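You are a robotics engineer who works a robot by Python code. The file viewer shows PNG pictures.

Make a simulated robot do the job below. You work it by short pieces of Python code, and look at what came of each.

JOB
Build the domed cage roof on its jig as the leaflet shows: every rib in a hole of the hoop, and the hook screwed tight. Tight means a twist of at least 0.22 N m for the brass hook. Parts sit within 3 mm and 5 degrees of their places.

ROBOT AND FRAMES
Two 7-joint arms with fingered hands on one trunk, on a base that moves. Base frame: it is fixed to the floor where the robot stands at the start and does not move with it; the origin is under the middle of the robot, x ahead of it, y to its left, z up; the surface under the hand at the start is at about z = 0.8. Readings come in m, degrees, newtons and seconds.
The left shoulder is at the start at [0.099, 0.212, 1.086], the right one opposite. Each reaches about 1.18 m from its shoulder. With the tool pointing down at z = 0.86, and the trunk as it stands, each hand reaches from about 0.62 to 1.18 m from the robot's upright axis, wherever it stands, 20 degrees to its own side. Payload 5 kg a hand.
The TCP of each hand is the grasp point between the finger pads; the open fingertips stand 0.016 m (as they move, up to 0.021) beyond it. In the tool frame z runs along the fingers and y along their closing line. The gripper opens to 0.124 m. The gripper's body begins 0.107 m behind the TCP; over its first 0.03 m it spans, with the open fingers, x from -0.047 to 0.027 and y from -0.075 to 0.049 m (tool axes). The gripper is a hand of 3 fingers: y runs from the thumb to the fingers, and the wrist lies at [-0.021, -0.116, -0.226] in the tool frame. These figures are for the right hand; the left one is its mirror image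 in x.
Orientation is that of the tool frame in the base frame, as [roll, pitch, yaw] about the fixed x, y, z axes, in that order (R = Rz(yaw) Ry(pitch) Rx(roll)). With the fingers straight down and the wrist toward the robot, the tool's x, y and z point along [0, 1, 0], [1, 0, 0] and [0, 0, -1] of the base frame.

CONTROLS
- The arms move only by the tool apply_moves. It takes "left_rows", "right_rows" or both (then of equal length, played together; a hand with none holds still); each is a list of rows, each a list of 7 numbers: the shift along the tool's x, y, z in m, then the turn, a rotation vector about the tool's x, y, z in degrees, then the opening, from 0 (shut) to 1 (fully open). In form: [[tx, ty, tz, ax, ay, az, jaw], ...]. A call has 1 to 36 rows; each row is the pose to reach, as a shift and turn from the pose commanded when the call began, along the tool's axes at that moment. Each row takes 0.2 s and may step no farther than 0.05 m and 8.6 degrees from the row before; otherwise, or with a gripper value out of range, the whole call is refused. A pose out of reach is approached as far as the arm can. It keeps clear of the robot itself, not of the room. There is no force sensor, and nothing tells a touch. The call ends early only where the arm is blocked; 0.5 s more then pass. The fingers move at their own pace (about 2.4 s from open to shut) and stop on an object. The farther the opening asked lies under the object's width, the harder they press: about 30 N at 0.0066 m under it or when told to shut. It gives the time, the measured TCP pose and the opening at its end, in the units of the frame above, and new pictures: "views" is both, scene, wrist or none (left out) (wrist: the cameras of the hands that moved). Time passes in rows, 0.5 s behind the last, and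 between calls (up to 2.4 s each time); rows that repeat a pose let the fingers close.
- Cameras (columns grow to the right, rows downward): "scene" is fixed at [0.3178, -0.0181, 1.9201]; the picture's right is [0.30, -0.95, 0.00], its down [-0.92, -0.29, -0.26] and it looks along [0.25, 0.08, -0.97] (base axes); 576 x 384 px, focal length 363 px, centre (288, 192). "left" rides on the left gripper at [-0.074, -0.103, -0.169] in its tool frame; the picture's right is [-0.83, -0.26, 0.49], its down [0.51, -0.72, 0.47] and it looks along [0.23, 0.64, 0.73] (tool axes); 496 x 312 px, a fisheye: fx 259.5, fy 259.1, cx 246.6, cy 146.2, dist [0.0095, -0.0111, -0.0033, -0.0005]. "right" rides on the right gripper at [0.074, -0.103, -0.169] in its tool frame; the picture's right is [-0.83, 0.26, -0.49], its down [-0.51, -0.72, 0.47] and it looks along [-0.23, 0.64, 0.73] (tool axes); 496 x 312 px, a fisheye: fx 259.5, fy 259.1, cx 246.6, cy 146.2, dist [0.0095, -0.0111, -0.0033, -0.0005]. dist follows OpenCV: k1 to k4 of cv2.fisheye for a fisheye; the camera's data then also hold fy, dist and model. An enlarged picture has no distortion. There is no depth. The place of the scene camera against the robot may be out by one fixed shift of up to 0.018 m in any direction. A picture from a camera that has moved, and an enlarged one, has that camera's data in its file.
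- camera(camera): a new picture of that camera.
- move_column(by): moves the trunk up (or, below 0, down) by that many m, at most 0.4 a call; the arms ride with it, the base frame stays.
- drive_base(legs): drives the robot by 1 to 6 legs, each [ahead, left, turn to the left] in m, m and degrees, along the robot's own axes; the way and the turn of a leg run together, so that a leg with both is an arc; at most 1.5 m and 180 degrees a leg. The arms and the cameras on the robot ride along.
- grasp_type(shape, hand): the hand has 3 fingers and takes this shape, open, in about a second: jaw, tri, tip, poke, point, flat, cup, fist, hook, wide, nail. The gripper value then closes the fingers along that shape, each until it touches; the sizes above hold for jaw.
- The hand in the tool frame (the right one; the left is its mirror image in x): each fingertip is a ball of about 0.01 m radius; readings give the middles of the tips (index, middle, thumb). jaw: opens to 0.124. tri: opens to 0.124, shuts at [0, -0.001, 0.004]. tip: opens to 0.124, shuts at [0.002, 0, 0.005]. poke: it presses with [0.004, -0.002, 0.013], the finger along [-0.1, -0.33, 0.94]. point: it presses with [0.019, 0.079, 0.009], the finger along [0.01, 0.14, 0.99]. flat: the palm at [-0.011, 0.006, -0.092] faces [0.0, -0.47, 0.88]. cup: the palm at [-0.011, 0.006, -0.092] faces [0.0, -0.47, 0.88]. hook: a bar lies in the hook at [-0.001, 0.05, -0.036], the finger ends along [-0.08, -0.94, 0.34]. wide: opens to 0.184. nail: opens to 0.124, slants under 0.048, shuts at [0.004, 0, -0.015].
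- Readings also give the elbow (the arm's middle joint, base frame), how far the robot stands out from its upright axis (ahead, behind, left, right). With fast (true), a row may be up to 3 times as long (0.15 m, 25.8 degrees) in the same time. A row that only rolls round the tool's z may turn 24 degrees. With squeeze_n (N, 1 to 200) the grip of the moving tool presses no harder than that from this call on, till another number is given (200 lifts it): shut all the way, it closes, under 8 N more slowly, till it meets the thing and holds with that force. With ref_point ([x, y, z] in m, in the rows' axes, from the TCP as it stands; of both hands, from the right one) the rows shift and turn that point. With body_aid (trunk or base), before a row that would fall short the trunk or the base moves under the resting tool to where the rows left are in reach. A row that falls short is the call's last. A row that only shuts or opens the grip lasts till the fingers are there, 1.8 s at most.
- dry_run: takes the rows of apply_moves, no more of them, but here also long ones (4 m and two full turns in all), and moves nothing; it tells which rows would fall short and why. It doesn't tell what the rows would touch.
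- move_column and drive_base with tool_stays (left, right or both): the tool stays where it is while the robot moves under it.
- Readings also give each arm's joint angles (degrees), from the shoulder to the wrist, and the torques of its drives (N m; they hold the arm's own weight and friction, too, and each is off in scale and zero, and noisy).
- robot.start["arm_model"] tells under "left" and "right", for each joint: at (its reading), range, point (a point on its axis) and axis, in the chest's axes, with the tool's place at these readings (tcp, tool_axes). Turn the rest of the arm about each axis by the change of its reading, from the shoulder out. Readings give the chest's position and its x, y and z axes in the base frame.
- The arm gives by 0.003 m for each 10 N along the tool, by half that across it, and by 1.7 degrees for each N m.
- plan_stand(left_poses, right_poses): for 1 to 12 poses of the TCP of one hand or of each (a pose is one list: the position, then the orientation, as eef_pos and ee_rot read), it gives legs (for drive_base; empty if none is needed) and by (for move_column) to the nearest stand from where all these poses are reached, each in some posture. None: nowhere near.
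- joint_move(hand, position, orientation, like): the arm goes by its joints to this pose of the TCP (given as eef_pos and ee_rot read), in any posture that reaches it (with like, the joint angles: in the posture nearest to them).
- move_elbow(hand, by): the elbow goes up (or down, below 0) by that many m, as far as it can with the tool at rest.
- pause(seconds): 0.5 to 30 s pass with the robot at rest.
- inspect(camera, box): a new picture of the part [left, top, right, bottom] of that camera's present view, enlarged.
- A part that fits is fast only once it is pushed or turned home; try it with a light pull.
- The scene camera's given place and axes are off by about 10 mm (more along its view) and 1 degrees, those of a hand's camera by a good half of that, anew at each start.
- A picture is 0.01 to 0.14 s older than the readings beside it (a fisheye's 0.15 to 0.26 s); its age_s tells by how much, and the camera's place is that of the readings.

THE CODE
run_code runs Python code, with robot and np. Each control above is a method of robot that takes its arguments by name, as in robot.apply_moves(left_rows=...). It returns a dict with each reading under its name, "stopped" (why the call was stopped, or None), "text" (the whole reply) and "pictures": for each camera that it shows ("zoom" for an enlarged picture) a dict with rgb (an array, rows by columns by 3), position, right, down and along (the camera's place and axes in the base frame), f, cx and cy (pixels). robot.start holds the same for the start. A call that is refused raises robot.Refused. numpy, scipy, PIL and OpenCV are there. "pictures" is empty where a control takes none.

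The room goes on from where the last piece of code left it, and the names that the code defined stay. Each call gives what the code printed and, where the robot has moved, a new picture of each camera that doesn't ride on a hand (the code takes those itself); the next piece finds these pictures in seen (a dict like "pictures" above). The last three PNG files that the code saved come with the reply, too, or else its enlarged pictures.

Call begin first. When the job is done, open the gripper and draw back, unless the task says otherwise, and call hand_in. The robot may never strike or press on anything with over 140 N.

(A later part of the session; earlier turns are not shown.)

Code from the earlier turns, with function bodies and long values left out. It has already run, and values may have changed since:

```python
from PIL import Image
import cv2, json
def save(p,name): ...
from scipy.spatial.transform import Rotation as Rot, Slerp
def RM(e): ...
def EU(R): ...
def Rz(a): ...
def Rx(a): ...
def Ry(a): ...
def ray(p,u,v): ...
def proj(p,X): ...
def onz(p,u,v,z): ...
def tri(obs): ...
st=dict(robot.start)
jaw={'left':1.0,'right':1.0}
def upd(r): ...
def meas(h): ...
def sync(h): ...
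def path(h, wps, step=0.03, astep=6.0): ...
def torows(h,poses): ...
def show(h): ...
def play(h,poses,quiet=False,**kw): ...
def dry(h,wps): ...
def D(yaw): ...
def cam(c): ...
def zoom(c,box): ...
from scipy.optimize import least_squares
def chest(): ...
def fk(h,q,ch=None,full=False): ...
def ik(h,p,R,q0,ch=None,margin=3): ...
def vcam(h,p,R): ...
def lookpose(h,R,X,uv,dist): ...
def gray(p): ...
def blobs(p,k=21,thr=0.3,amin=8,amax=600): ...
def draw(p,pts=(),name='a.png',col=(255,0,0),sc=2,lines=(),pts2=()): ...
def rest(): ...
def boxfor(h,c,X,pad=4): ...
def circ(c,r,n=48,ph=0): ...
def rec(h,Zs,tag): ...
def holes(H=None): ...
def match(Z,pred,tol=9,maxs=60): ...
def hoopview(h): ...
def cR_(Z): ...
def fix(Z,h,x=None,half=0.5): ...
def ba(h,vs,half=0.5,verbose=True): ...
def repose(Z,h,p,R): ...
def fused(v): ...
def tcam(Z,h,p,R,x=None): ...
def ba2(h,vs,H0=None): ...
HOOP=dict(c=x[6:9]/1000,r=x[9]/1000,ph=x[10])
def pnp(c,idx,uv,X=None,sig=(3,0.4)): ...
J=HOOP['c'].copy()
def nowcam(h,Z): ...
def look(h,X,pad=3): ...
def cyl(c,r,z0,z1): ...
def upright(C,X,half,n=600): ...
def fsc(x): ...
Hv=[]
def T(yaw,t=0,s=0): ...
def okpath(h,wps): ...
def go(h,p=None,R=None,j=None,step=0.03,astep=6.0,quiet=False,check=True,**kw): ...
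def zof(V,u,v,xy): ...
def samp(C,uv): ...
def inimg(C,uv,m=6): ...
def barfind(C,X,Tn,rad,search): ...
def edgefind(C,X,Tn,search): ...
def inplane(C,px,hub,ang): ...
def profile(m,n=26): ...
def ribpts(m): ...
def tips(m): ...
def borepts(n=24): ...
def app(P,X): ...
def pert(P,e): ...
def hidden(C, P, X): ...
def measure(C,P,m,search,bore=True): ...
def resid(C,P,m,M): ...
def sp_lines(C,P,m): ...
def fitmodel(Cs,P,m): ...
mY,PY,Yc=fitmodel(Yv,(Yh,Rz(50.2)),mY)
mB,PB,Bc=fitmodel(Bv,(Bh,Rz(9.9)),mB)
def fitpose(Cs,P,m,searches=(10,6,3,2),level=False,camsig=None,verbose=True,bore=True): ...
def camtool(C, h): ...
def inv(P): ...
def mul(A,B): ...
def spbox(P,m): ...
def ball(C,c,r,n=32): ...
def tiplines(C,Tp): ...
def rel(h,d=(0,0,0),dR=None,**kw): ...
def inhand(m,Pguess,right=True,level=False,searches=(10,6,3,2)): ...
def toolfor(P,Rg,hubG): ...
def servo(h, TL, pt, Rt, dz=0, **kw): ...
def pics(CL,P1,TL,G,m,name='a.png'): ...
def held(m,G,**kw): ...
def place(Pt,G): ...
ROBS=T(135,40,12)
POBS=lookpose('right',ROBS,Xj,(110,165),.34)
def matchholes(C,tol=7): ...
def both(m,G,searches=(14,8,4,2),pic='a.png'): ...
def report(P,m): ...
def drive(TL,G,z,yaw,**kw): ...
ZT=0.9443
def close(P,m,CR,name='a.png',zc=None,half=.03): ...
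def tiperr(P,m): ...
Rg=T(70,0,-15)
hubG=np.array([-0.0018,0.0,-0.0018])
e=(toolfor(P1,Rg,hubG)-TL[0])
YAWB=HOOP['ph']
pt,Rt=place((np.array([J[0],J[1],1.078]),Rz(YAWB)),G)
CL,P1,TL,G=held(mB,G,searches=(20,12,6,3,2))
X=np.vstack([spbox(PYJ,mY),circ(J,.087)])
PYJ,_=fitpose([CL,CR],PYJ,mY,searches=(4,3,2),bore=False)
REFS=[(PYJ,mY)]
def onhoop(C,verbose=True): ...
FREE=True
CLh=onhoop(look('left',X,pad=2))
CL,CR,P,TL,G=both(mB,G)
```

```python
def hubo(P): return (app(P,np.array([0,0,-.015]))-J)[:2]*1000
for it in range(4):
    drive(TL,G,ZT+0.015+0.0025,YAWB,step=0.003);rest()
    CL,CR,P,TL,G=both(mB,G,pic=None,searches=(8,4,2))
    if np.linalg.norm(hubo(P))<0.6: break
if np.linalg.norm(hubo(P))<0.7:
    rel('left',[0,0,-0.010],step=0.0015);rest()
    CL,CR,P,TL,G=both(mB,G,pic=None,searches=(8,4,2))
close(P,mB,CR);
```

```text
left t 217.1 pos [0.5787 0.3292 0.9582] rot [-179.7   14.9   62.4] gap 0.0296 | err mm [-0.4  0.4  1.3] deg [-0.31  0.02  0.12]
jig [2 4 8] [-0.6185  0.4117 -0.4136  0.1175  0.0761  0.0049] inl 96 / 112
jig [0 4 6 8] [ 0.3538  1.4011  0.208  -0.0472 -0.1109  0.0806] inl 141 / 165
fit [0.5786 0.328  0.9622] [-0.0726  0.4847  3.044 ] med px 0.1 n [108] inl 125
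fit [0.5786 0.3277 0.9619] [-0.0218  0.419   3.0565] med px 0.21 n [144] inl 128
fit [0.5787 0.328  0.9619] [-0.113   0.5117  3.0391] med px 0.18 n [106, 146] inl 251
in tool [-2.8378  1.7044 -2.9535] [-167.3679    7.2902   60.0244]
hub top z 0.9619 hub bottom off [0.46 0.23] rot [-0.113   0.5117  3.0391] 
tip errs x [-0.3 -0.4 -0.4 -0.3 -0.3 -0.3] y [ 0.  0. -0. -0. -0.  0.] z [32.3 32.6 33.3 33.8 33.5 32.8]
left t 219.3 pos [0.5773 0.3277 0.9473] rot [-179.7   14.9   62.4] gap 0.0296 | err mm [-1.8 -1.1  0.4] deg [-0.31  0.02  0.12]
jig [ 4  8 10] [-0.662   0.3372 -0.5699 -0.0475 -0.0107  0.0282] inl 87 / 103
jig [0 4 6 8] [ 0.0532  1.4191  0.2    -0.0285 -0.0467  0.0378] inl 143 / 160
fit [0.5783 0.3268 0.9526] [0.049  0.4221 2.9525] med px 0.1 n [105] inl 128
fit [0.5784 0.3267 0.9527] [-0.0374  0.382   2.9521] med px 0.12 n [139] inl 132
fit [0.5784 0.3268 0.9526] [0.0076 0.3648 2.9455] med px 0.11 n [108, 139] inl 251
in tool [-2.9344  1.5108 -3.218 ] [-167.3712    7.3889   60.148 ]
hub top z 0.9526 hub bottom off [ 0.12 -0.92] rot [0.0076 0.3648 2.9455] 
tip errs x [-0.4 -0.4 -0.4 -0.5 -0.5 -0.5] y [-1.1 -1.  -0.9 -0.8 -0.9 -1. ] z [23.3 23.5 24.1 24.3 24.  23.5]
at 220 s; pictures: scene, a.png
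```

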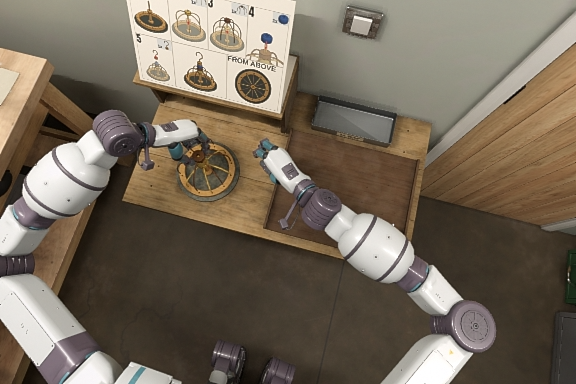

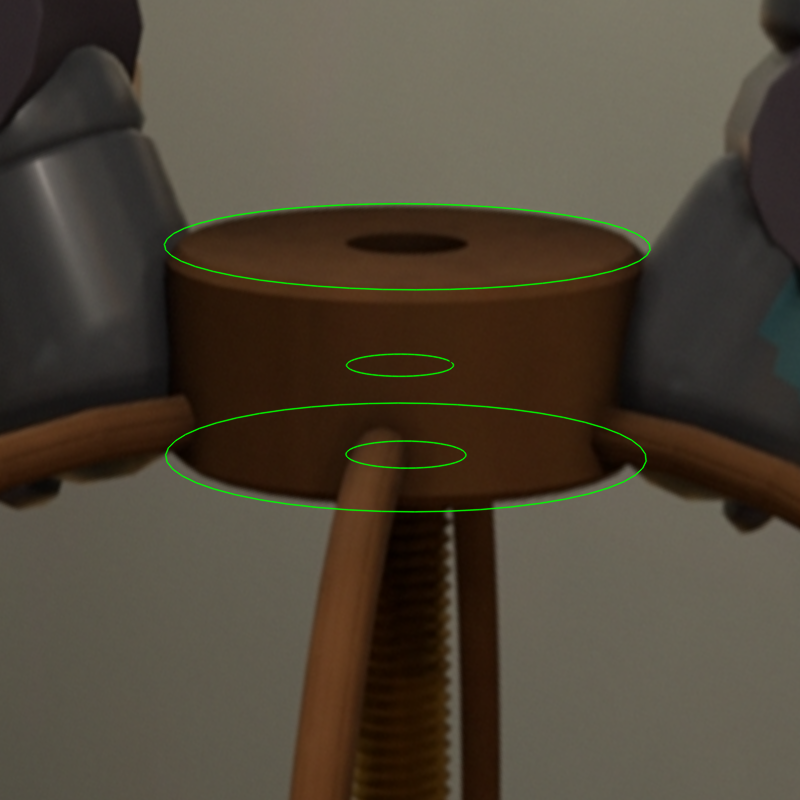

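```python
drive(TL,G,0.935,YAWB,step=0.003);rest()
CL,CR,P,TL,G=both(mB,G,pic=None,searches=(8,4,2))
for it in range(5):
    drive(TL,G,0.9312,YAWB,step=0.003);rest()
    CL,CR,P,TL,G=both(mB,G,pic='b.png',searches=(8,4,2))
    e=tiperr(P,mB);mx=np.linalg.norm(e[:,:2],axis=1).max();print('max',mx)
    if mx<0.55: break
```

```text
left t 221.4 pos [0.5768 0.3297 0.9304] rot [-180.    14.4   62.4] gap 0.0297 | err mm [-2.1 -0.   1.1] deg [-0.02 -0.1   0.12]
jig [] [-0.6364  0.2578 -1.2377  0.1233  0.0163  0.0333] inl 85 / 101
jig [0 4 6 8] [ 0.1901  1.6587  0.0801  0.0141 -0.0801  0.1544] inl 134 / 165
fit [0.5773 0.328  0.9356] [0.0415 0.0745 3.919 ] med px 0.11 n [102] inl 103
fit [0.5776 0.3275 0.9355] [0.1845 0.1915 3.874 ] med px 0.17 n [150] inl 143
fit [0.5776 0.3279 0.9353] [0.037  0.2121 3.902 ] med px 0.18 n [105, 151] inl 240
in tool [-3.1114  1.7338 -2.9806] [-167.4845    7.2086   59.1255]
hub top z 0.9353 hub bottom off [-0.61  0.18] rot [0.037  0.2121 3.902 ] 
tip errs x [-1.  -2.1 -2.  -0.9  0.2  0.1] y [ 1.5  0.8 -0.5 -1.  -0.3  0.9] z [6.2 6.4 6.7 6.8 6.6 6.3]
left t 222.6 pos [0.578  0.3298 0.9264] rot [-179.9   14.5   61.5] gap 0.0297 | err mm [-1.5  0.3  1.2] deg [-0.04  0.24  0.07]
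jig [] [-0.7974  0.4364 -0.6876  0.1858 -0.0147  0.0371] inl 91 / 102
jig [] [ 0.3069  1.8492  0.0345  0.0191 -0.083   0.1607] inl 130 / 156
fit [0.5777 0.3284 0.9309] [-0.003   0.1535  3.1377] med px 0.12 n [101] inl 107
fit [0.5779 0.3279 0.9307] [0.1704 0.193  3.1289] med px 0.18 n [145] inl 137
fit [0.578  0.3283 0.9306] [0.0107 0.2375 3.1206] med px 0.18 n [102, 144] inl 236
in tool [-3.0759  1.7105 -2.979 ] [-167.5125    7.2241   59.0933]
hub top z 0.9306 hub bottom off [-0.24  0.61] rot [0.0107 0.2375 3.1206] 
tip errs x [-0.6 -0.7 -0.7 -0.6 -0.5 -0.5] y [0.7 0.7 0.5 0.5 0.5 0.7] z [1.4 1.6 1.9 2.1 1.9 1.6]
max 0.9904572213723796
left t 223.6 pos [0.5791 0.3299 0.9275] rot [179.7  14.1  61.5] gap 0.0297 | err mm [-0.6  1.   1.7] deg [ 0.13 -0.05  0.27]
jig [] [ 0.1682  0.8574 -0.7669  0.1809 -0.0666 -0.0593] inl 90 / 101
jig [] [ 0.1481  1.614  -0.116   0.021  -0.0631  0.0701] inl 134 / 155
fit [0.578  0.3275 0.9319] [ 0.1182 -0.3904  3.1762] med px 0.1 n [103] inl 104
fit [0.5781 0.3269 0.9317] [ 0.2745 -0.3706  3.101 ] med px 0.12 n [147] inl 152
fit [0.5783 0.3274 0.9316] [ 0.1319 -0.2979  3.1306] med px 0.19 n [104, 149] inl 246
in tool [-3.1439  1.7118 -2.9912] [-167.4876    7.2313   59.1326]
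hub top z 0.9316 hub bottom off [ 0.21 -0.28] rot [ 0.1319 -0.2979  3.1306] 
tip errs x [0.7 0.5 0.5 0.7 0.8 0.8] y [ 0.1  0.  -0.1 -0.2 -0.1  0. ] z [3.2 3.1 2.7 2.3 2.4 2.8]
max 0.8103263457738472
left t 224.5 pos [0.5782 0.3289 0.9287] rot [-179.9   14.5   61.6] gap 0.0293 | err mm [-1.3 -0.3  3.3] deg [0.11 0.19 0.38]
jig [] [-0.8995  0.9079 -0.732   0.1622  0.0143  0.0148] inl 86 / 102
jig [] [ 0.0853  1.674  -0.0667  0.0297 -0.0556  0.0951] inl 134 / 157
fit [0.5789 0.3277 0.9319] [0.0197 0.1797 3.3058] med px 0.11 n [101] inl 105
fit [0.5789 0.3274 0.9317] [0.1146 0.1536 3.3269] med px 0.14 n [147] inl 146
fit [0.5791 0.3277 0.9317] [-0.0261  0.2119  3.3045] med px 0.17 n [101, 148] inl 244
in tool [-3.11    1.6928 -2.894 ] [-167.5768    7.255    58.8969]
hub top z 0.9317 hub bottom off [ 0.85 -0.01] rot [-0.0261  0.2119  3.3045] 
tip errs x [0.5 0.2 0.2 0.5 0.9 0.9] y [ 0.3  0.1 -0.3 -0.5 -0.3  0.1] z [2.5 2.6 2.9 3.1 3.  2.7]
max 0.9100723579236497
left t 225.4 pos [0.5783 0.3295 0.9266] rot [-180.    14.4   61.1] gap 0.0293 | err mm [-0.4  0.3  1.7] deg [0.12 0.27 0.18]
jig [] [-0.9181  1.0838 -1.3654  0.1191 -0.0024  0.04  ] inl 87 / 100
jig [6] [ 0.4237  1.723  -0.0429 -0.0156 -0.1033  0.0993] inl 132 / 162
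fit [0.5775 0.3285 0.9319] [-0.033   0.0879  2.8438] med px 0.12 n [100] inl 110
fit [0.5776 0.3278 0.9316] [0.163  0.1415 2.8138] med px 0.18 n [143] inl 130
fit [0.5778 0.3284 0.9315] [-0.0273  0.2058  2.8296] med px 0.2 n [100, 144] inl 234
in tool [-3.1581  1.6018 -2.9694] [-167.5713    7.2635   58.8846]
hub top z 0.9315 hub bottom off [-0.4  0.7] rot [-0.0273  0.2058  2.8296] 
tip errs x [-0.7 -0.5 -0.5 -0.7 -1.  -1. ] y [0.4 0.5 0.8 0.9 0.8 0.5] z [2.4 2.5 2.8 3.  2.9 2.6]
max 1.2309987864665974
left t 226.4 pos [0.5777 0.3287 0.9257] rot [179.8  14.1  61. ] gap 0.0293 | err mm [-1.3  0.2  1.1] deg [ 0.25  0.16 -0.06]
jig [] [-0.5263  0.7415 -0.7752  0.1946  0.0016 -0.0172] inl 93 / 104
jig [] [ 0.5426  1.746  -0.1769 -0.0292 -0.1081  0.1066] inl 135 / 158
fit [0.5782 0.3277 0.9305] [ 0.1841 -0.5592  1.8722] med px 0.12 n [103] inl 107
fit [0.5781 0.327  0.9304] [ 0.3505 -0.52    1.8409] med px 0.14 n [145] inl 146
fit [0.5783 0.3276 0.9303] [ 0.2156 -0.4778  1.8567] med px 0.19 n [102, 148] inl 248
in tool [-2.9588  1.6011 -3.109 ] [-167.3268    7.258    59.9029]
hub top z 0.9303 hub bottom off [ 0.3  -0.05] rot [ 0.2156 -0.4778  1.8567] 
tip errs x [ 1.1  2.5  2.4  1.  -0.4 -0.4] y [-1.3 -0.5  1.2  2.   1.1 -0.6] z [2.2 2.1 1.4 0.8 0.9 1.6]
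max 2.6982066497460013
at 227 s; pictures: scene, b.png
```

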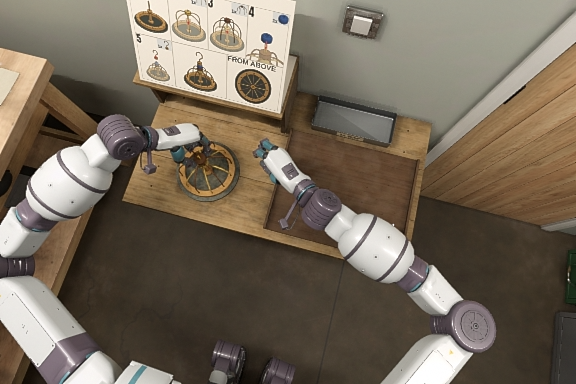

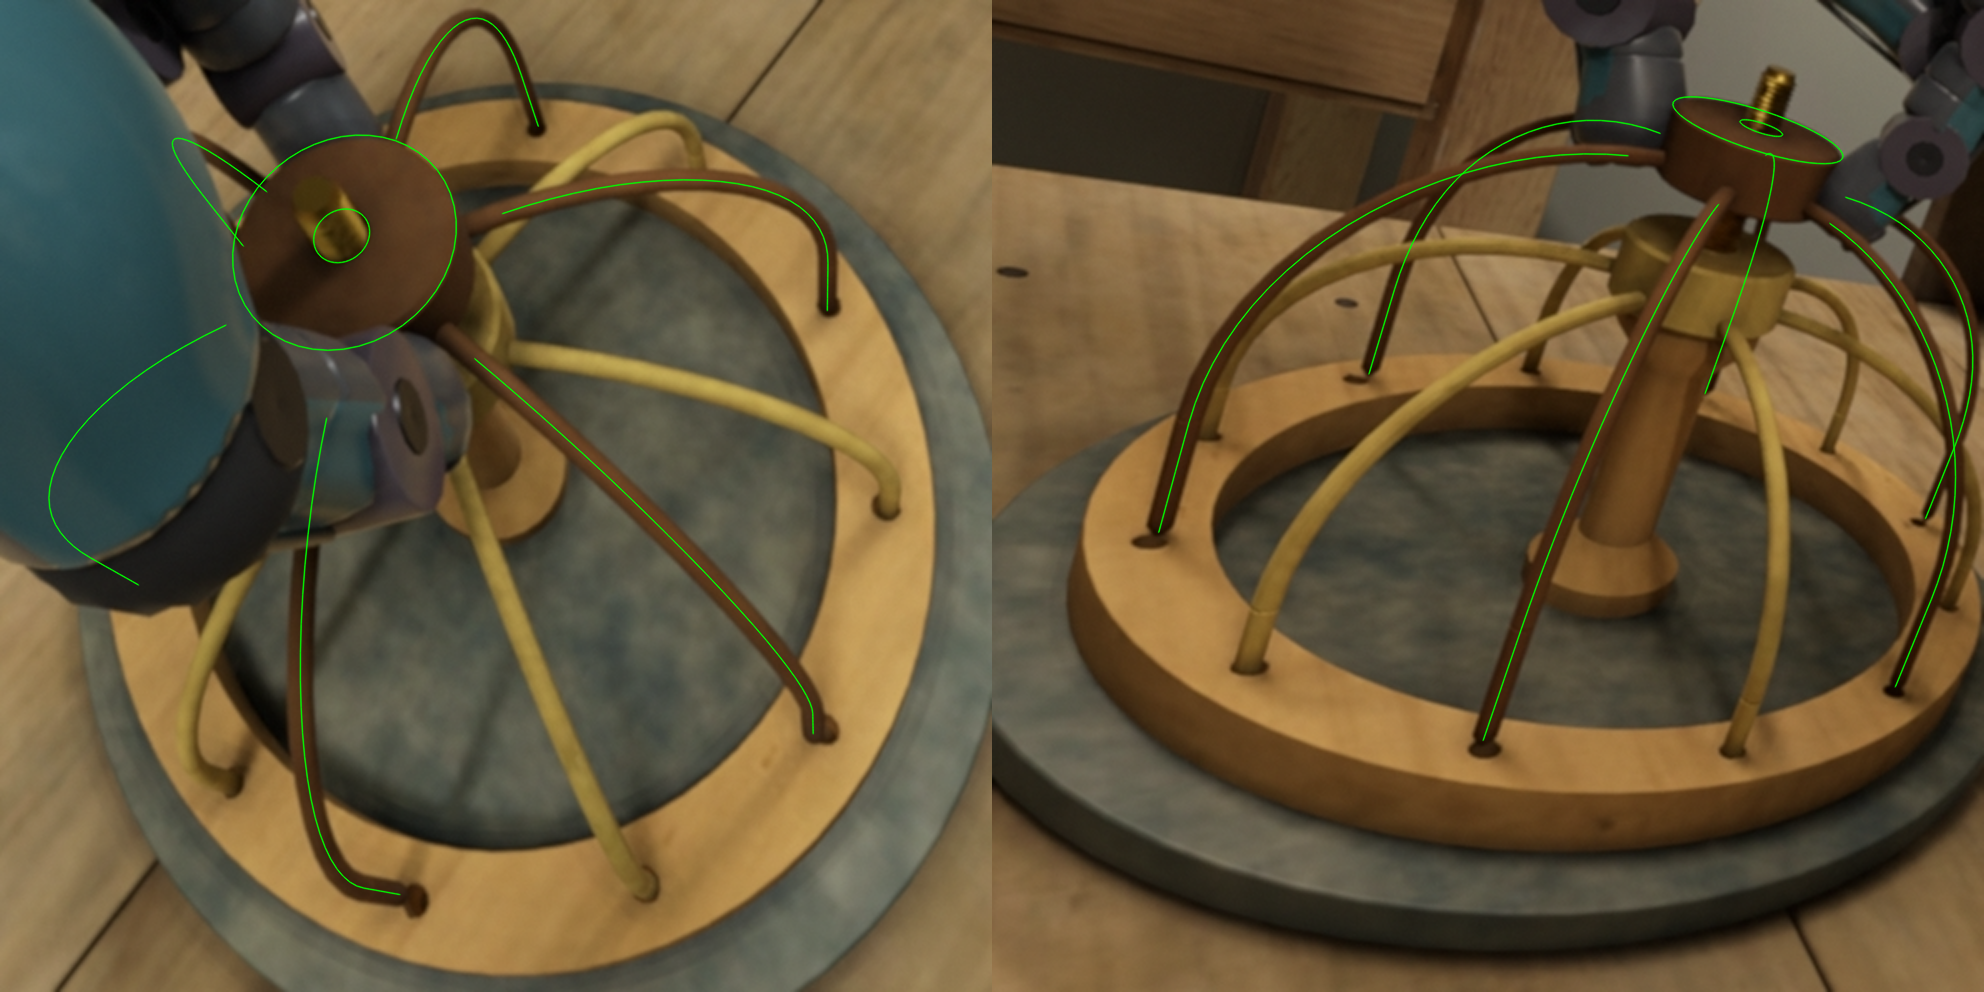

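```python
import io,contextlib
def quiet(f,*a,**k):
    with contextlib.redirect_stdout(io.StringIO()): return f(*a,**k)
def trim(P,TL,G,z,yaw,gain=0.6):
    Pt=(np.array([J[0],J[1],z]),Rz(yaw));rv=Rot.from_matrix(Pt[1]@P[1].T).as_rotvec()*gain
    Pn=(P[0]+(Pt[0]-P[0])*gain,Rot.from_rotvec(rv).as_matrix()@P[1])
    pt,Rt=place(Pn,G);return servo('left',TL,pt,Rt,step=0.003,quiet=True)
for it in range(8):
    trim(P,TL,G,0.931,YAWB,0.65);rest()
    CL,CR,P,TL,G=quiet(both,mB,G,pic=None,searches=(8,4,2))
    e=tiperr(P,mB);mx=np.linalg.norm(e[:,:2],axis=1).max();print('max',round(mx,2),e.mean(0),EU(P[1]),EU(G[1]))
    if mx<0.55: break
if mx<0.6:
    rel('left',[0,0,-0.006],step=0.001);rest()
    CL,CR,P,TL,G=both(mB,G,pic='b.png',searches=(8,4,2))
```

```text
max 0.49 [ 0.2301 -0.0433  1.5963] [ 0.069  -0.0347  2.8377] [-167.3342    7.2478   59.9134]
left t 229.3 pos [0.577  0.3293 0.9213] rot [-180.    14.5   62. ] gap 0.0293 | err mm [-1.8  0.7  2.2] deg [0.14 0.22 0.13]
jig [] [-0.3773  1.1911 -1.2817  0.1461 -0.1042 -0.0344] inl 90 / 103
jig [] [-0.321   1.5721  0.2892  0.0183 -0.0731  0.0785] inl 133 / 156
fit [0.5772 0.328  0.9258] [-0.0978 -0.3376  3.0492] med px 0.09 n [101] inl 108
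fit [0.5775 0.3275 0.9256] [-0.0001 -0.1157  2.9657] med px 0.11 n [142] inl 141
fit [0.5774 0.3279 0.9255] [-0.0743 -0.166   3.0129] med px 0.18 n [103, 143] inl 239
in tool [-2.8452  1.6346 -3.0554] [-167.4861    7.3683   59.84  ]
hub top z 0.9255 hub bottom off [-0.65  0.15] rot [-0.0743 -0.166   3.0129] 
tip errs x [-0.4 -0.4 -0.4 -0.4 -0.4 -0.4] y [0.  0.  0.1 0.1 0.1 0. ] z [-3.1 -3.3 -3.5 -3.5 -3.3 -3.1]
at 230 s; pictures: scene, b.png
```

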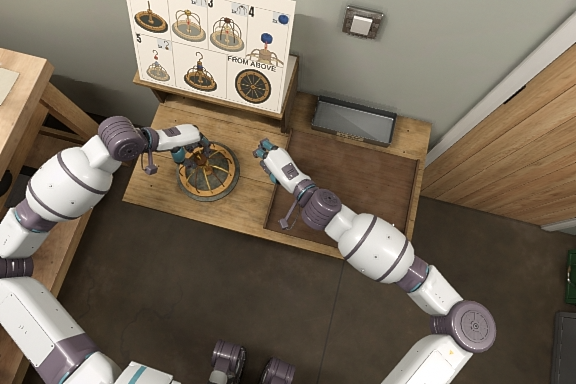

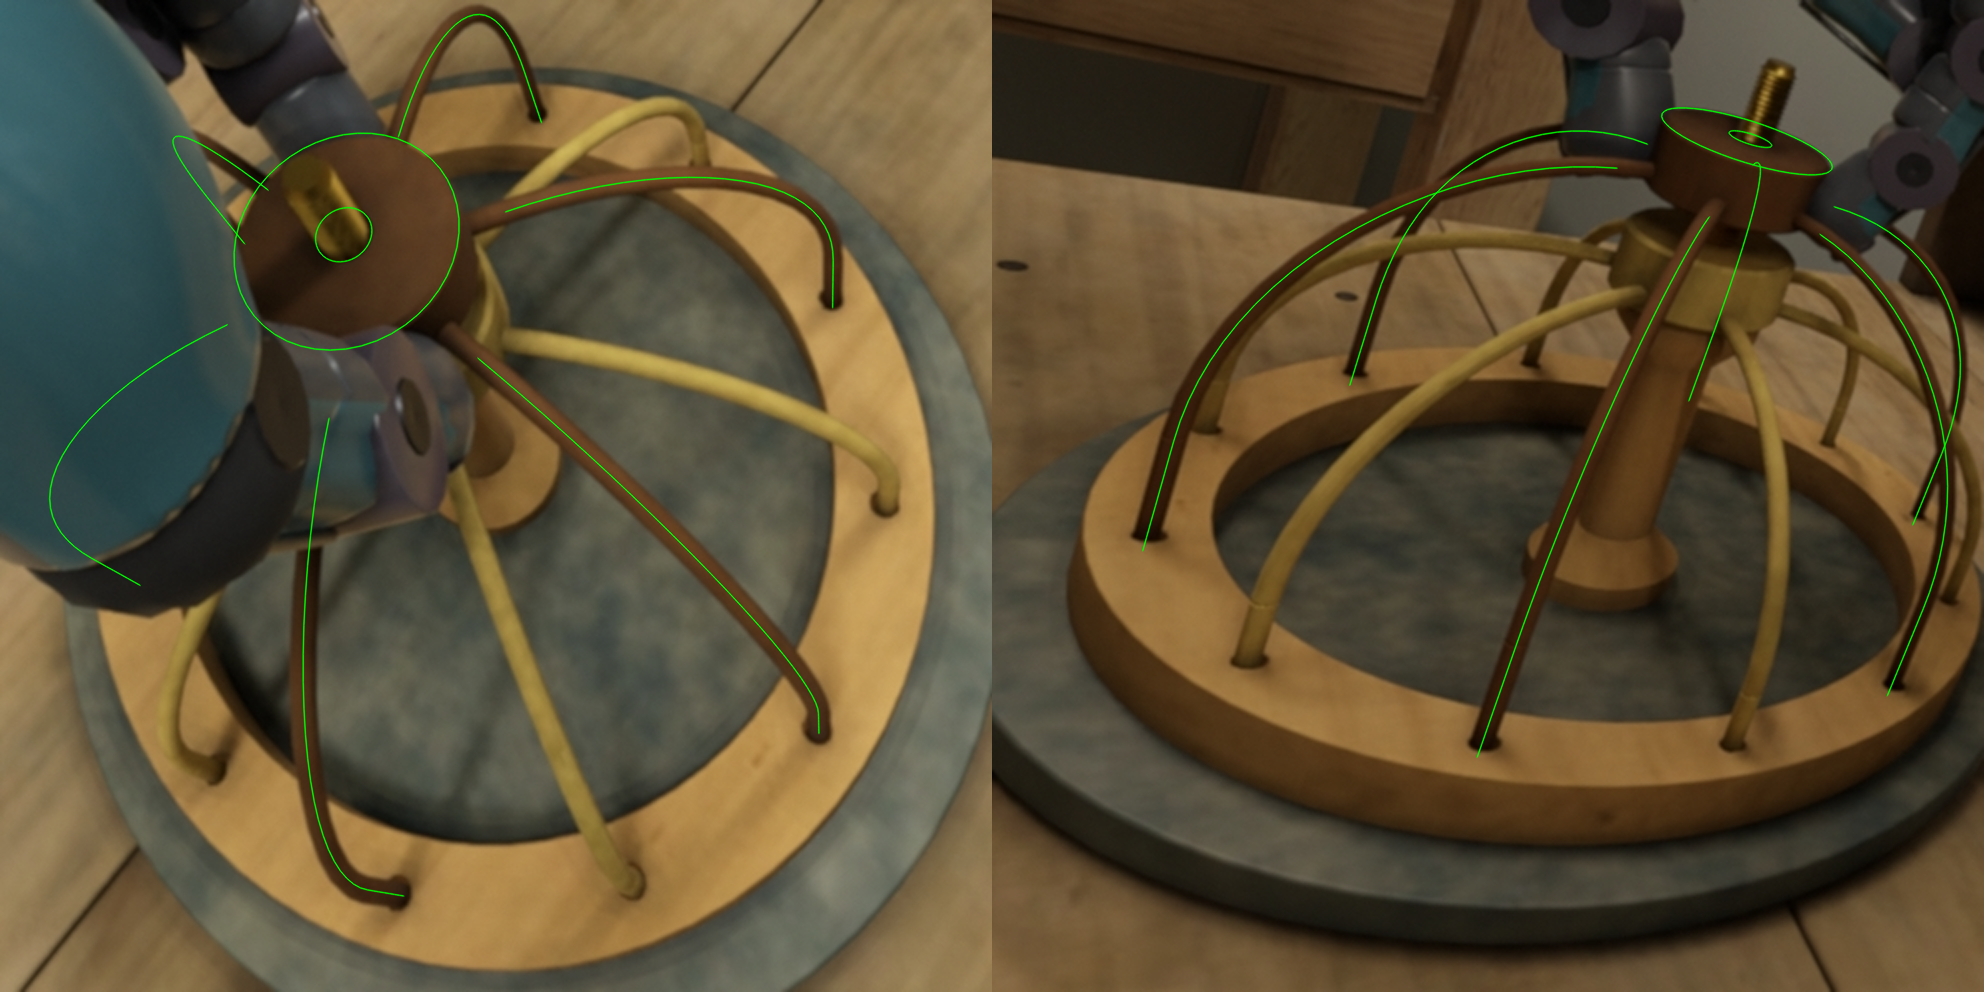

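```python
rel('left',[0.0004,0,-0.005],step=0.001);rest()
CL,CR,P,TL,G=both(mB,G,pic=None,searches=(8,4,2))
rel('left',[0,0,-(P[0][2]-0.9150)],step=0.001);rest()
CL,CR,P,TL,G=both(mB,G,pic=None,searches=(8,4,2))
close(P,mB,CR,zc=.908,half=.035);
```

```text
left t 231.4 pos [0.5788 0.3287 0.9144] rot [-180.    14.5   62. ] gap 0.0293 | err mm [-0.4  0.1  0.3] deg [0.14 0.22 0.13]
jig [] [-0.4845  1.1346 -1.1661  0.1415 -0.0382 -0.0295] inl 91 / 102
jig [] [-0.1669  1.0999  0.3433 -0.0932 -0.1043  0.065 ] inl 123 / 156
fit [0.5781 0.3273 0.9196] [ 0.1165 -0.1474  2.8153] med px 0.12 n [104] inl 105
fit [0.5783 0.327  0.9195] [0.1446 0.0885 2.8076] med px 0.13 n [142] inl 136
fit [0.5783 0.3273 0.9194] [0.1381 0.0147 2.8165] med px 0.2 n [101, 143] inl 237
in tool [-2.853   1.685  -3.0519] [-167.2773    7.1922   59.9507]
hub top z 0.9194 hub bottom off [ 0.16 -0.41] rot [0.1381 0.0147 2.8165] 
tip errs x [ 0.1  0.4  0.4  0.1 -0.1 -0.1] y [-0.5 -0.3 -0.   0.1 -0.1 -0.4] z [-9.5 -9.3 -9.3 -9.4 -9.6 -9.6]
left t 233.2 pos [0.5772 0.3291 0.9115] rot [-180.    14.5   62. ] gap 0.0297 | err mm [-2.   0.5  1.8] deg [0.14 0.22 0.13]
jig [] [-1.0053  0.8586 -1.2975  0.2293  0.0622 -0.1033] inl 90 / 101
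jig [] [ 0.1148  0.2692  0.292  -0.1299 -0.109  -0.0564] inl 122 / 154
fit [0.5776 0.3273 0.9165] [ 0.0603 -0.2453  3.2027] med px 0.1 n [100] inl 109
fit [0.5777 0.3267 0.9165] [ 0.2151 -0.1359  3.1871] med px 0.16 n [143] inl 147
fit [0.5778 0.3272 0.9163] [ 0.0979 -0.1413  3.2001] med px 0.2 n [101, 144] inl 246
in tool [-3.0318  1.7251 -3.1071] [-167.1961    7.4577   59.5813]
hub top z 0.9163 hub bottom off [-0.34 -0.49] rot [ 0.0979 -0.1413  3.2001] 
tip errs x [-0.1 -0.4 -0.3 -0.1  0.1  0.1] y [-0.1 -0.2 -0.5 -0.6 -0.4 -0.2] z [-12.3 -12.3 -12.5 -12.7 -12.7 -12.5]
at 234 s; pictures: scene, a.png
```

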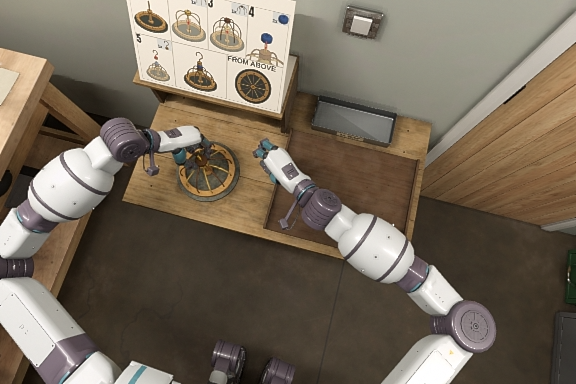

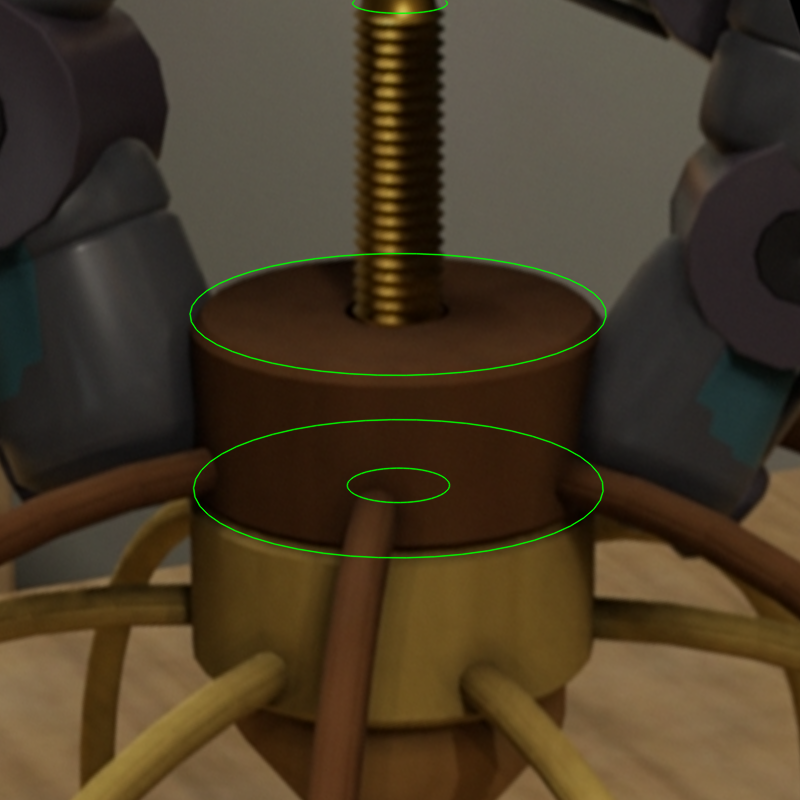

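```python
PBJ=P
go('left',j=0.40,check=False);rest()
rel('left',[0,0,0.09],step=0.01);rest()
X=np.vstack([spbox(PBJ,mB),circ(J,.087),[J[0],J[1],.95]]);FREE=False
CL=onhoop(look('left',X,pad=2));CR=onhoop(look('right',X,pad=2))
PBJ,_=fitpose([CL,CR],PBJ,mB,searches=(6,3,2),bore=False);report(PBJ,mB)
Image.fromarray(np.hstack([draw(C,name=None) for C in(CL,CR)])).save('a.png')
REFS=[(PYJ,mY),(PBJ,mB)]
```

```text
left t 235.4 pos [0.577  0.329  0.9111] rot [-180.    14.5   62. ] gap 0.049 | err mm [-2.2  0.4  1.4] deg [0.14 0.22 0.13]
left t 238.1 pos [0.5752 0.3289 1.0009] rot [-180.    14.4   62. ] gap 0.049 | err mm [-4.   0.3  1.2] deg [0.23 0.17 0.13]
jig [] [-0.1532  2.1177 -1.9861  0.3818 -0.1007  0.0273] inl 100 / 118
jig [] [ 0.0468  0.4328  0.2125 -0.1512 -0.1056 -0.1772] inl 115 / 151
fit [0.5777 0.3272 0.9161] [-0.08   -0.1774  3.0418] med px 0.2 n [111, 146] inl 223
hub top z 0.9161 hub bottom off [-0.38 -0.53] rot [-0.08   -0.1774  3.0418] 
tip errs x [-0.1 -0.1 -0.1 -0.1 -0.1 -0.1] y [-0.6 -0.6 -0.7 -0.7 -0.7 -0.6] z [-12.5 -12.7 -12.9 -13.  -12.7 -12.5]
at 239 s; pictures: scene, a.png
```

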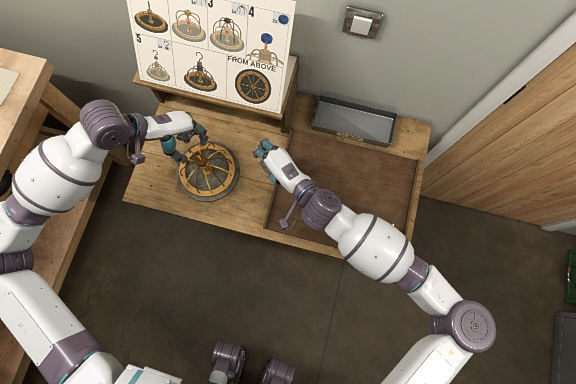

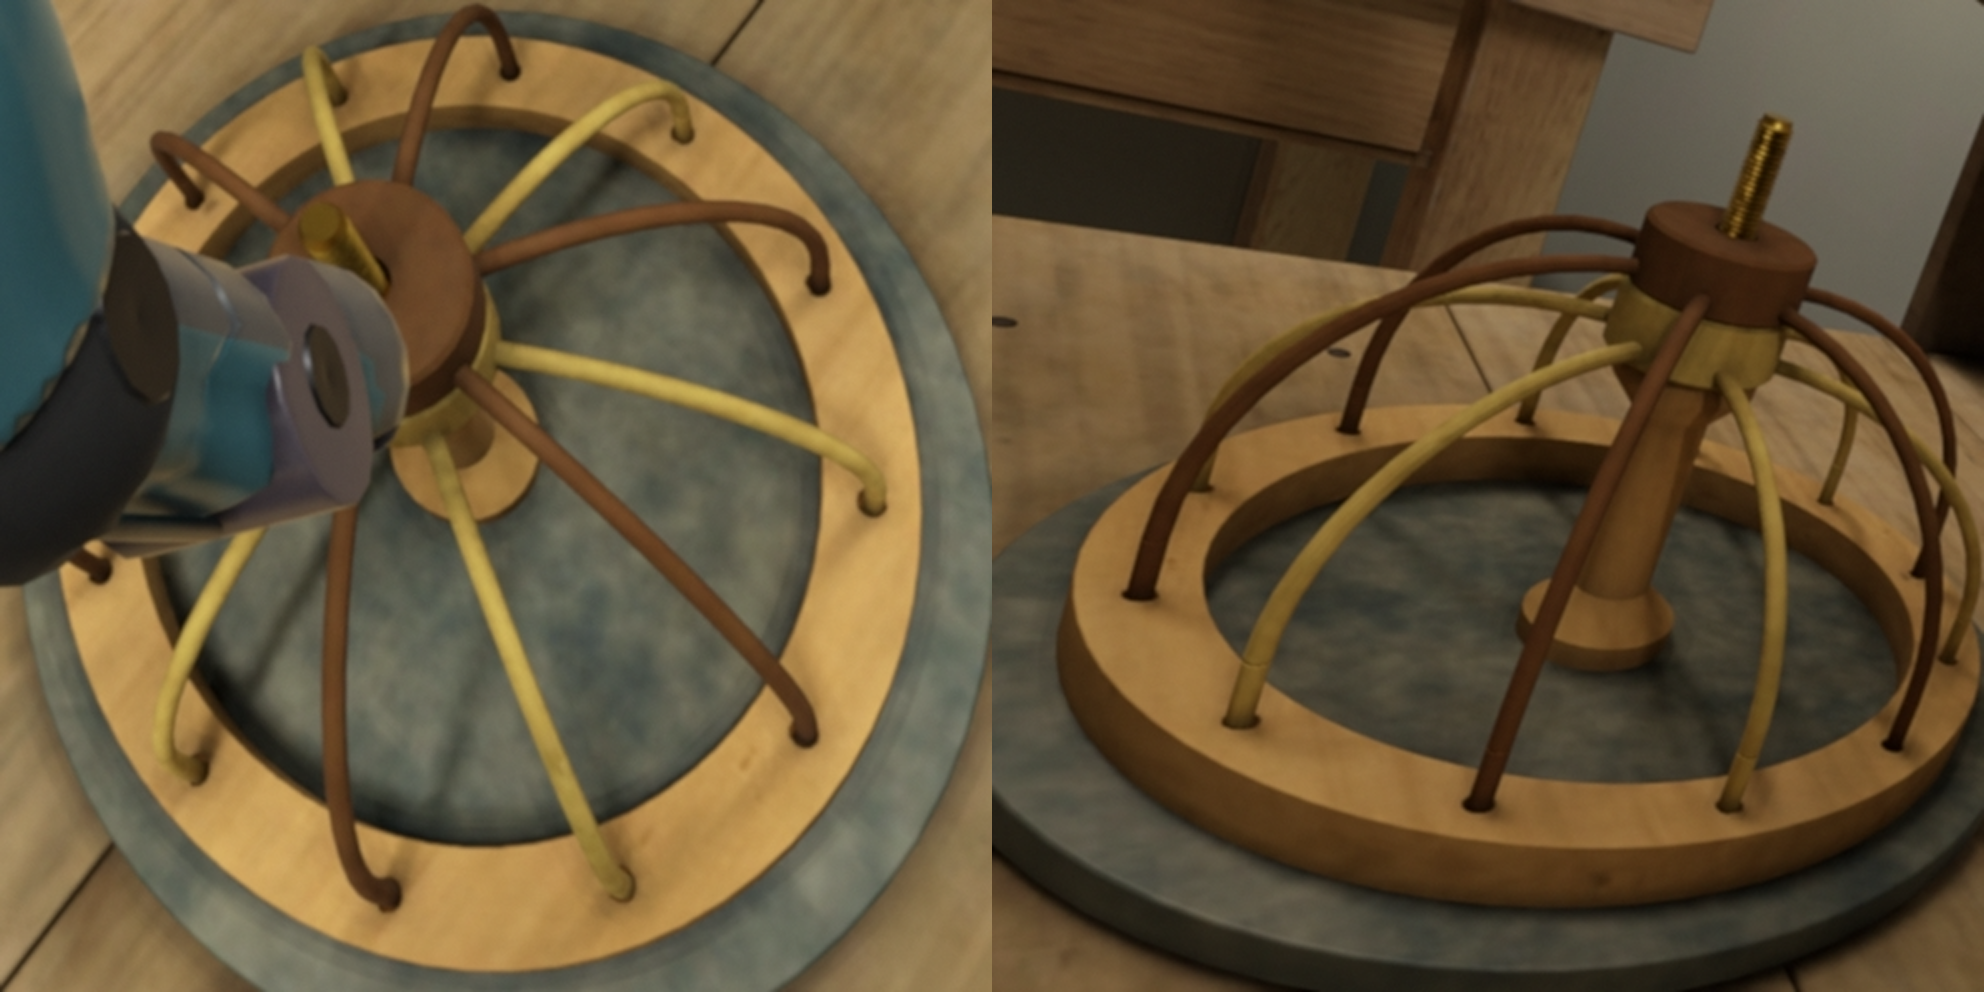

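```python
def sil(C,P,prof):
    # prof rows: r,z,nr,nz (m) -> silhouette points & tangents in the object's frame
    o=P[1].T@(C['position']-P[0]);rho=np.hypot(*o[:2]);a0=np.arctan2(o[1],o[0]);X=[];Tn=[]
    for r,z,nr,nz in prof:
        c=(nr*r+nz*(z-o[2]))/(nr*rho)
        if abs(c)>=1: continue
        for sg in(-1,1):
            a=a0+sg*np.arccos(c);x=np.array([r*np.cos(a),r*np.sin(a),z]);n=np.array([nr*np.cos(a),nr*np.sin(a),nz]);t=np.cross(n,x-o);X.append(x);Tn.append(t/np.linalg.norm(t))
    return np.array(X).reshape(-1,3),np.array(Tn).reshape(-1,3)
def ring(r,z,n=32): a=np.arange(n)*2*np.pi/n;return circ([0,0,z],r,n),np.c_[-np.sin(a),np.cos(a),0*a]
def beadprof(re=12.,rm=16.,h=20.,pw=2.4):
    u=np.linspace(-.95,.95,21);r=rm-(rm-re)*np.abs(u)**pw;dr=-(rm-re)*pw*np.abs(u)**(pw-1)*np.sign(u)/(h/2)
    l=np.hypot(1,dr);return np.c_[r/1000,(u-1)*h/2000,1/l,-dr/l]
BP=beadprof()
def beadfeat(C,P):
    f=[ring(.0045,0,24),ring(.0118,0,32),sil(C,P,BP)];return np.vstack([a for a,b in f]),np.vstack([b for a,b in f])
def fitedges(Cs,P,feat,searches=(12,6,3,2),sig=(10,10,10,5,5,.01),verbose=True,bars=None):
    P00=P
    for search in searches:
        Ms=[]
        for C in Cs:
            X,Tn=feat(C,P);uv,n,ok,cf=edgefind(C,app(P,X),Tn@P[1].T,search);Ms.append((C,X[ok],uv[ok],n[ok]))
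            if bars:
                X,Tn,rad=bars;uv,n,ok,cf=barfind(C,app(P,X),Tn@P[1].T,rad,search);Ms.append((C,X[ok],uv[ok],n[ok]))
        def f(x):
            PP=pert(P,x);dev=np.r_[(PP[0]-P00[0])*1000,np.degrees(Rot.from_matrix(PP[1]@P00[1].T).as_rotvec())]
            return np.concatenate([((proj(C,app(PP,X))-uv)*n).sum(1)/.5 for C,X,uv,n in Ms]+[dev/sig])
        s=least_squares(f,np.zeros(6),loss='cauchy' if search<7 else 'soft_l1',f_scale=1.5 if search<4 else 3);P=pert(P,s.x)
    if verbose: print('fit',P[0],EU(P[1]),'med px',round(np.median(np.abs(s.fun))*.5,2),'inl',int((np.abs(s.fun)<2).sum()),'/',len(s.fun))
    return P
PK=(np.array([.5054,-.2561,.8302]),np.eye(3));ims=[]
for C in Hv:
    Pk=fitedges([C],PK,beadfeat,sig=(3,3,1,.1,.1,.01));V=upright(C,Pk[0]-[0,0,.01],.025,500);ims.append(draw(V,proj(V,app(Pk,beadfeat(V,Pk)[0])),name=None,sc=1))
Image.fromarray(np.hstack(ims)).save('a.png')
go('right',POBS+[-0.04,-0.04,0.08],ROBS)
go('right',[0.55,-0.12,1.05],T(115,32))
for yaw,t,s in((135,40,12),(125,35,12),(120,35,0),(135,30,0)):
    R=T(yaw,t,s);p=lookpose('right',R,PK[0]+[0,0,.02],(110,165),.36)
    print(p,vcam('right',p,R)['position'],okpath('right',[([0.58,-0.42,1.05],T(115,32),.1),(p,R,.1)])[1][:160].split('\n')[0])
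```

```text
fit [ 0.5048 -0.2559  0.8343] [-0.0096  0.0179 -0.    ] med px 0.27 inl 76 / 82
fit [ 0.5033 -0.2543  0.835 ] [0.0374 0.026  0.    ] med px 0.28 inl 78 / 83
fit [ 0.5049 -0.2537  0.8316] [-0.0234 -0.0545  0.    ] med px 0.38 inl 87 / 101
right t 239.9 pos [0.5896 0.11   1.0138] rot [139.3  -9.  142.5] gap 0.0126 | err mm [ 0.4 -1.1 -4. ] deg [-0.04 -0.18 -0.29]
right t 241.9 pos [ 0.5508 -0.1203  1.048 ] rot [148.    0.1 114.8] gap 0.0126 | err mm [ 0.8 -0.3 -2. ] deg [-0.09 -0.04 -0.2 ]
[ 0.5499 -0.4497  0.9263] [ 0.3866 -0.5614  0.9995] right hand would fall short: row 4, 5, 6 (row 4: joint 7 at its end (1 is at the shoulder); short by 0.011 m and 1.0 degrees; another posture of the arm reaches
[ 0.5214 -0.4505  0.9352] [ 0.347 -0.528  1.025] right hand would fall short: row 4, 5, 6 (row 4: joint 7 at its end (1 is at the shoulder); short by 0.011 m and 1.0 degrees; another posture of the arm reaches
[ 0.4734 -0.4345  0.9616] [ 0.2803 -0.4613  1.042 ] right hand would fall short: row 4, 5, 6 (row 4: joint 7 at its end (1 is at the shoulder); short by 0.011 m and 1.0 degrees; another posture of the arm reaches
[ 0.5278 -0.4295  0.9714] [ 0.3537 -0.5     1.0672] right hand would fall short: row 4, 5, 6 (row 4: joint 7 at its end (1 is at the shoulder); short by 0.011 m and 1.0 degrees; another posture of the arm reaches
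at 242 s; pictures: scene, a.png
```

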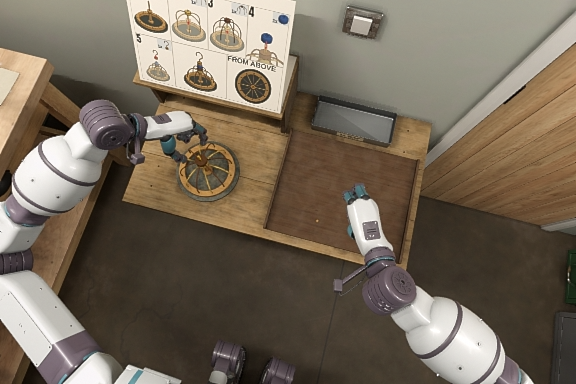

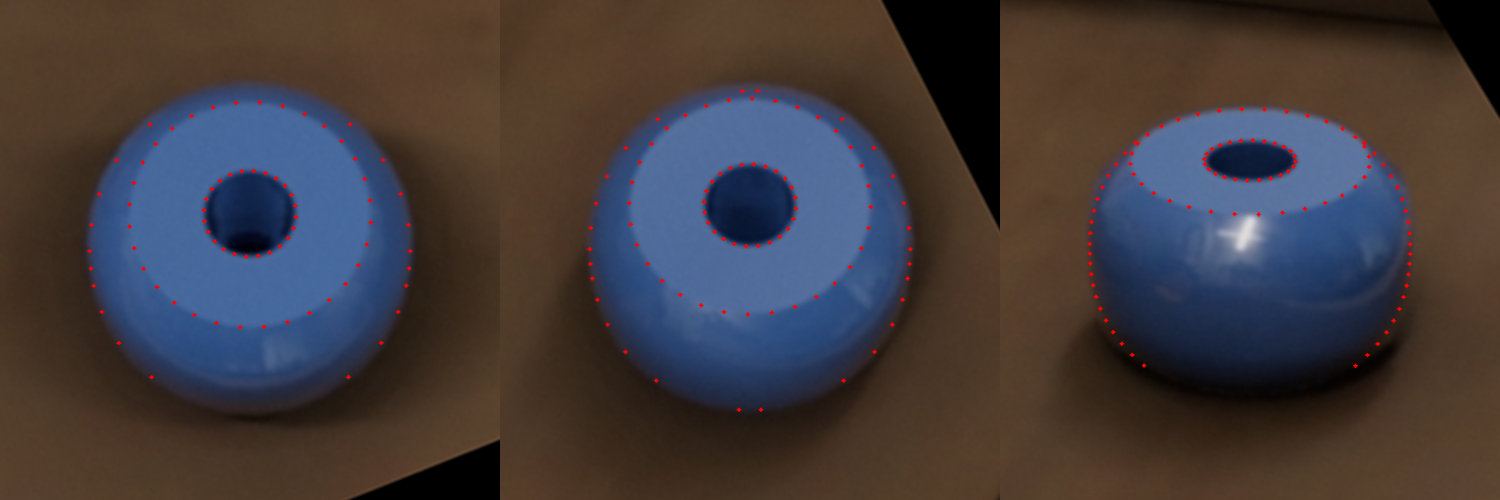

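```python
BP=beadprof(12.1,16.3,20.2,2.5)
def beadfeat(C,P):
    f=[ring(.0045,0,24),ring(.01195,0,32),sil(C,P,BP)];return np.vstack([a for a,b in f]),np.vstack([b for a,b in f])
go('right',[0.57,-0.40,1.03],T(100,35));print(st['right_joint angles'])
for yaw,t,s,uv in((100,40,0,(60,150)),(105,40,0,(60,150)),(110,45,0,(80,170)),(100,45,15,(80,150)),(90,45,25,(80,150)),(110,50,10,(90,180)),(120,55,0,(110,220))):
    R=T(yaw,t,s);p=lookpose('right',R,PK[0]+[0,0,.02],uv,.33)
    print(p,vcam('right',p,R)['position'],okpath('right',[(p,R,.1)])[1][:100].split('\n')[0])
```

```text
right t 244.3 pos [ 0.5702 -0.4006  1.0299] rot [144.9   0.1 100.3] gap 0.0126 | err mm [ 0.2 -0.6 -0.1] deg [-0.08 -0.12  0.3 ]
[122.1, 90.4, -77.5, 126.4, -130.5, 35.6, -131.9]
[ 0.4643 -0.46    0.9449] [ 0.2674 -0.4203  1.0092] every row is in reach
[ 0.4822 -0.4628  0.9449] [ 0.2826 -0.4404  1.0092] every row is in reach
[ 0.4754 -0.4389  0.9482] [ 0.27   -0.4357  0.996 ] every row is in reach
[ 0.4795 -0.4632  0.8937] [ 0.2767 -0.4716  0.9509] every row is in reach
[ 0.4693 -0.4654  0.8684] [ 0.2667 -0.4706  0.9269] every row is in reach
[ 0.487  -0.4405  0.9271] [ 0.2815 -0.4698  0.9646] every row is in reach
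[ 0.4645 -0.3961  0.965 ] [ 0.257  -0.4312  0.9788] every row is in reach
at 244 s; pictures: scene
```

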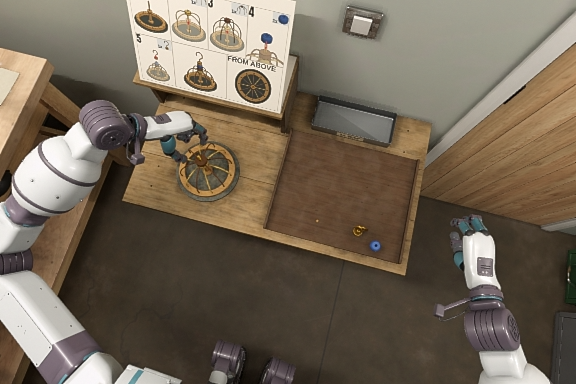

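```python
ROB2=T(100,45,15);POB2=lookpose('right',ROB2,PK[0]+[0,0,.02],(80,150),.33)
go('right',POB2,ROB2);print(st['right_joint angles'],st['right_elbow'])
go('left',[0.57,0.15,1.02],D(62))
upd(robot.grasp_type(shape='tri',hand='left'));jaw['left']=1
Rg=D(60)
go('left',[PK[0][0],PK[0][1],0.97],Rg,j=0.38);print(st['left_joint angles'],st['left_elbow'])
go('left',[PK[0][0]+.001,PK[0][1],0.915],Rg,step=.015);rest()
def beadlook(h,Pg,pad=8): return look(h,cyl(Pg[0],.024,Pg[0][2]-.024,Pg[0][2]+.004),pad)
def beadpic(C,Pk,extra=None,half=.04):
    V=upright(C,Pk[0]-[0,0,.008],half,700);return draw(V,proj(V,app(Pk,beadfeat(V,Pk)[0])),name=None,sc=1,lines=extra(V) if extra else ())
CL=beadlook('left',PK);P1=fitedges([CL],PK,beadfeat,sig=(3,3,1,.1,.1,.01));TL=camtool(CL,'left')
CR=beadlook('right',PK);P2=fitedges([CR],PK,beadfeat,sig=(2,2,2,.1,.1,.01))
Image.fromarray(np.hstack([beadpic(CL,P1),beadpic(CR,P2)])).save('a.png')
Image.fromarray(np.hstack([cam('left')['rgb'],cam('right')['rgb']])).save('b.png')
```

```text
right t 246.2 pos [ 0.4809 -0.4619  0.8933] rot [134.  -10.2 110.5] gap 0.0126 | err mm [ 1.4  1.3 -0.4] deg [-0.32 -0.13 -0.23]
[136.2, 106.6, -115.3, 123.1, -140.8, -5.6, -130.4] [-0.1515, -0.6822, 1.056]
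left t 247.8 pos [0.5686 0.1493 1.0219] rot [-179.8    0.1   62.1] gap 0.0489 | err mm [-1.4 -0.7  1.9] deg [0.01 0.22 0.1 ]
left t 252.8 pos [ 0.5057 -0.2594  0.9687] rot [-179.9    0.    60.1] gap 0.0475 | err mm [ 0.3 -3.3 -1.3] deg [0.05 0.09 0.1 ]
[124.2, 8.4, -75.1, 104.5, 58.5, -88.2, 62.4] [0.4279, 0.2461, 1.0835]
left t 254.5 pos [ 0.504  -0.2561  0.9167] rot [-179.9    0.    60.1] gap 0.0475 | err mm [-2.4  0.   1.7] deg [0.05 0.09 0.1 ]
fit [ 0.505  -0.2561  0.8301] [0.0296 0.9564 0.0002] med px 0.21 inl 72 / 79
fit [ 0.5057 -0.2569  0.8296] [ 0.0044 -0.0131 -0.    ] med px 0.26 inl 71 / 86
at 255 s; pictures: scene, a.png, b.png
```

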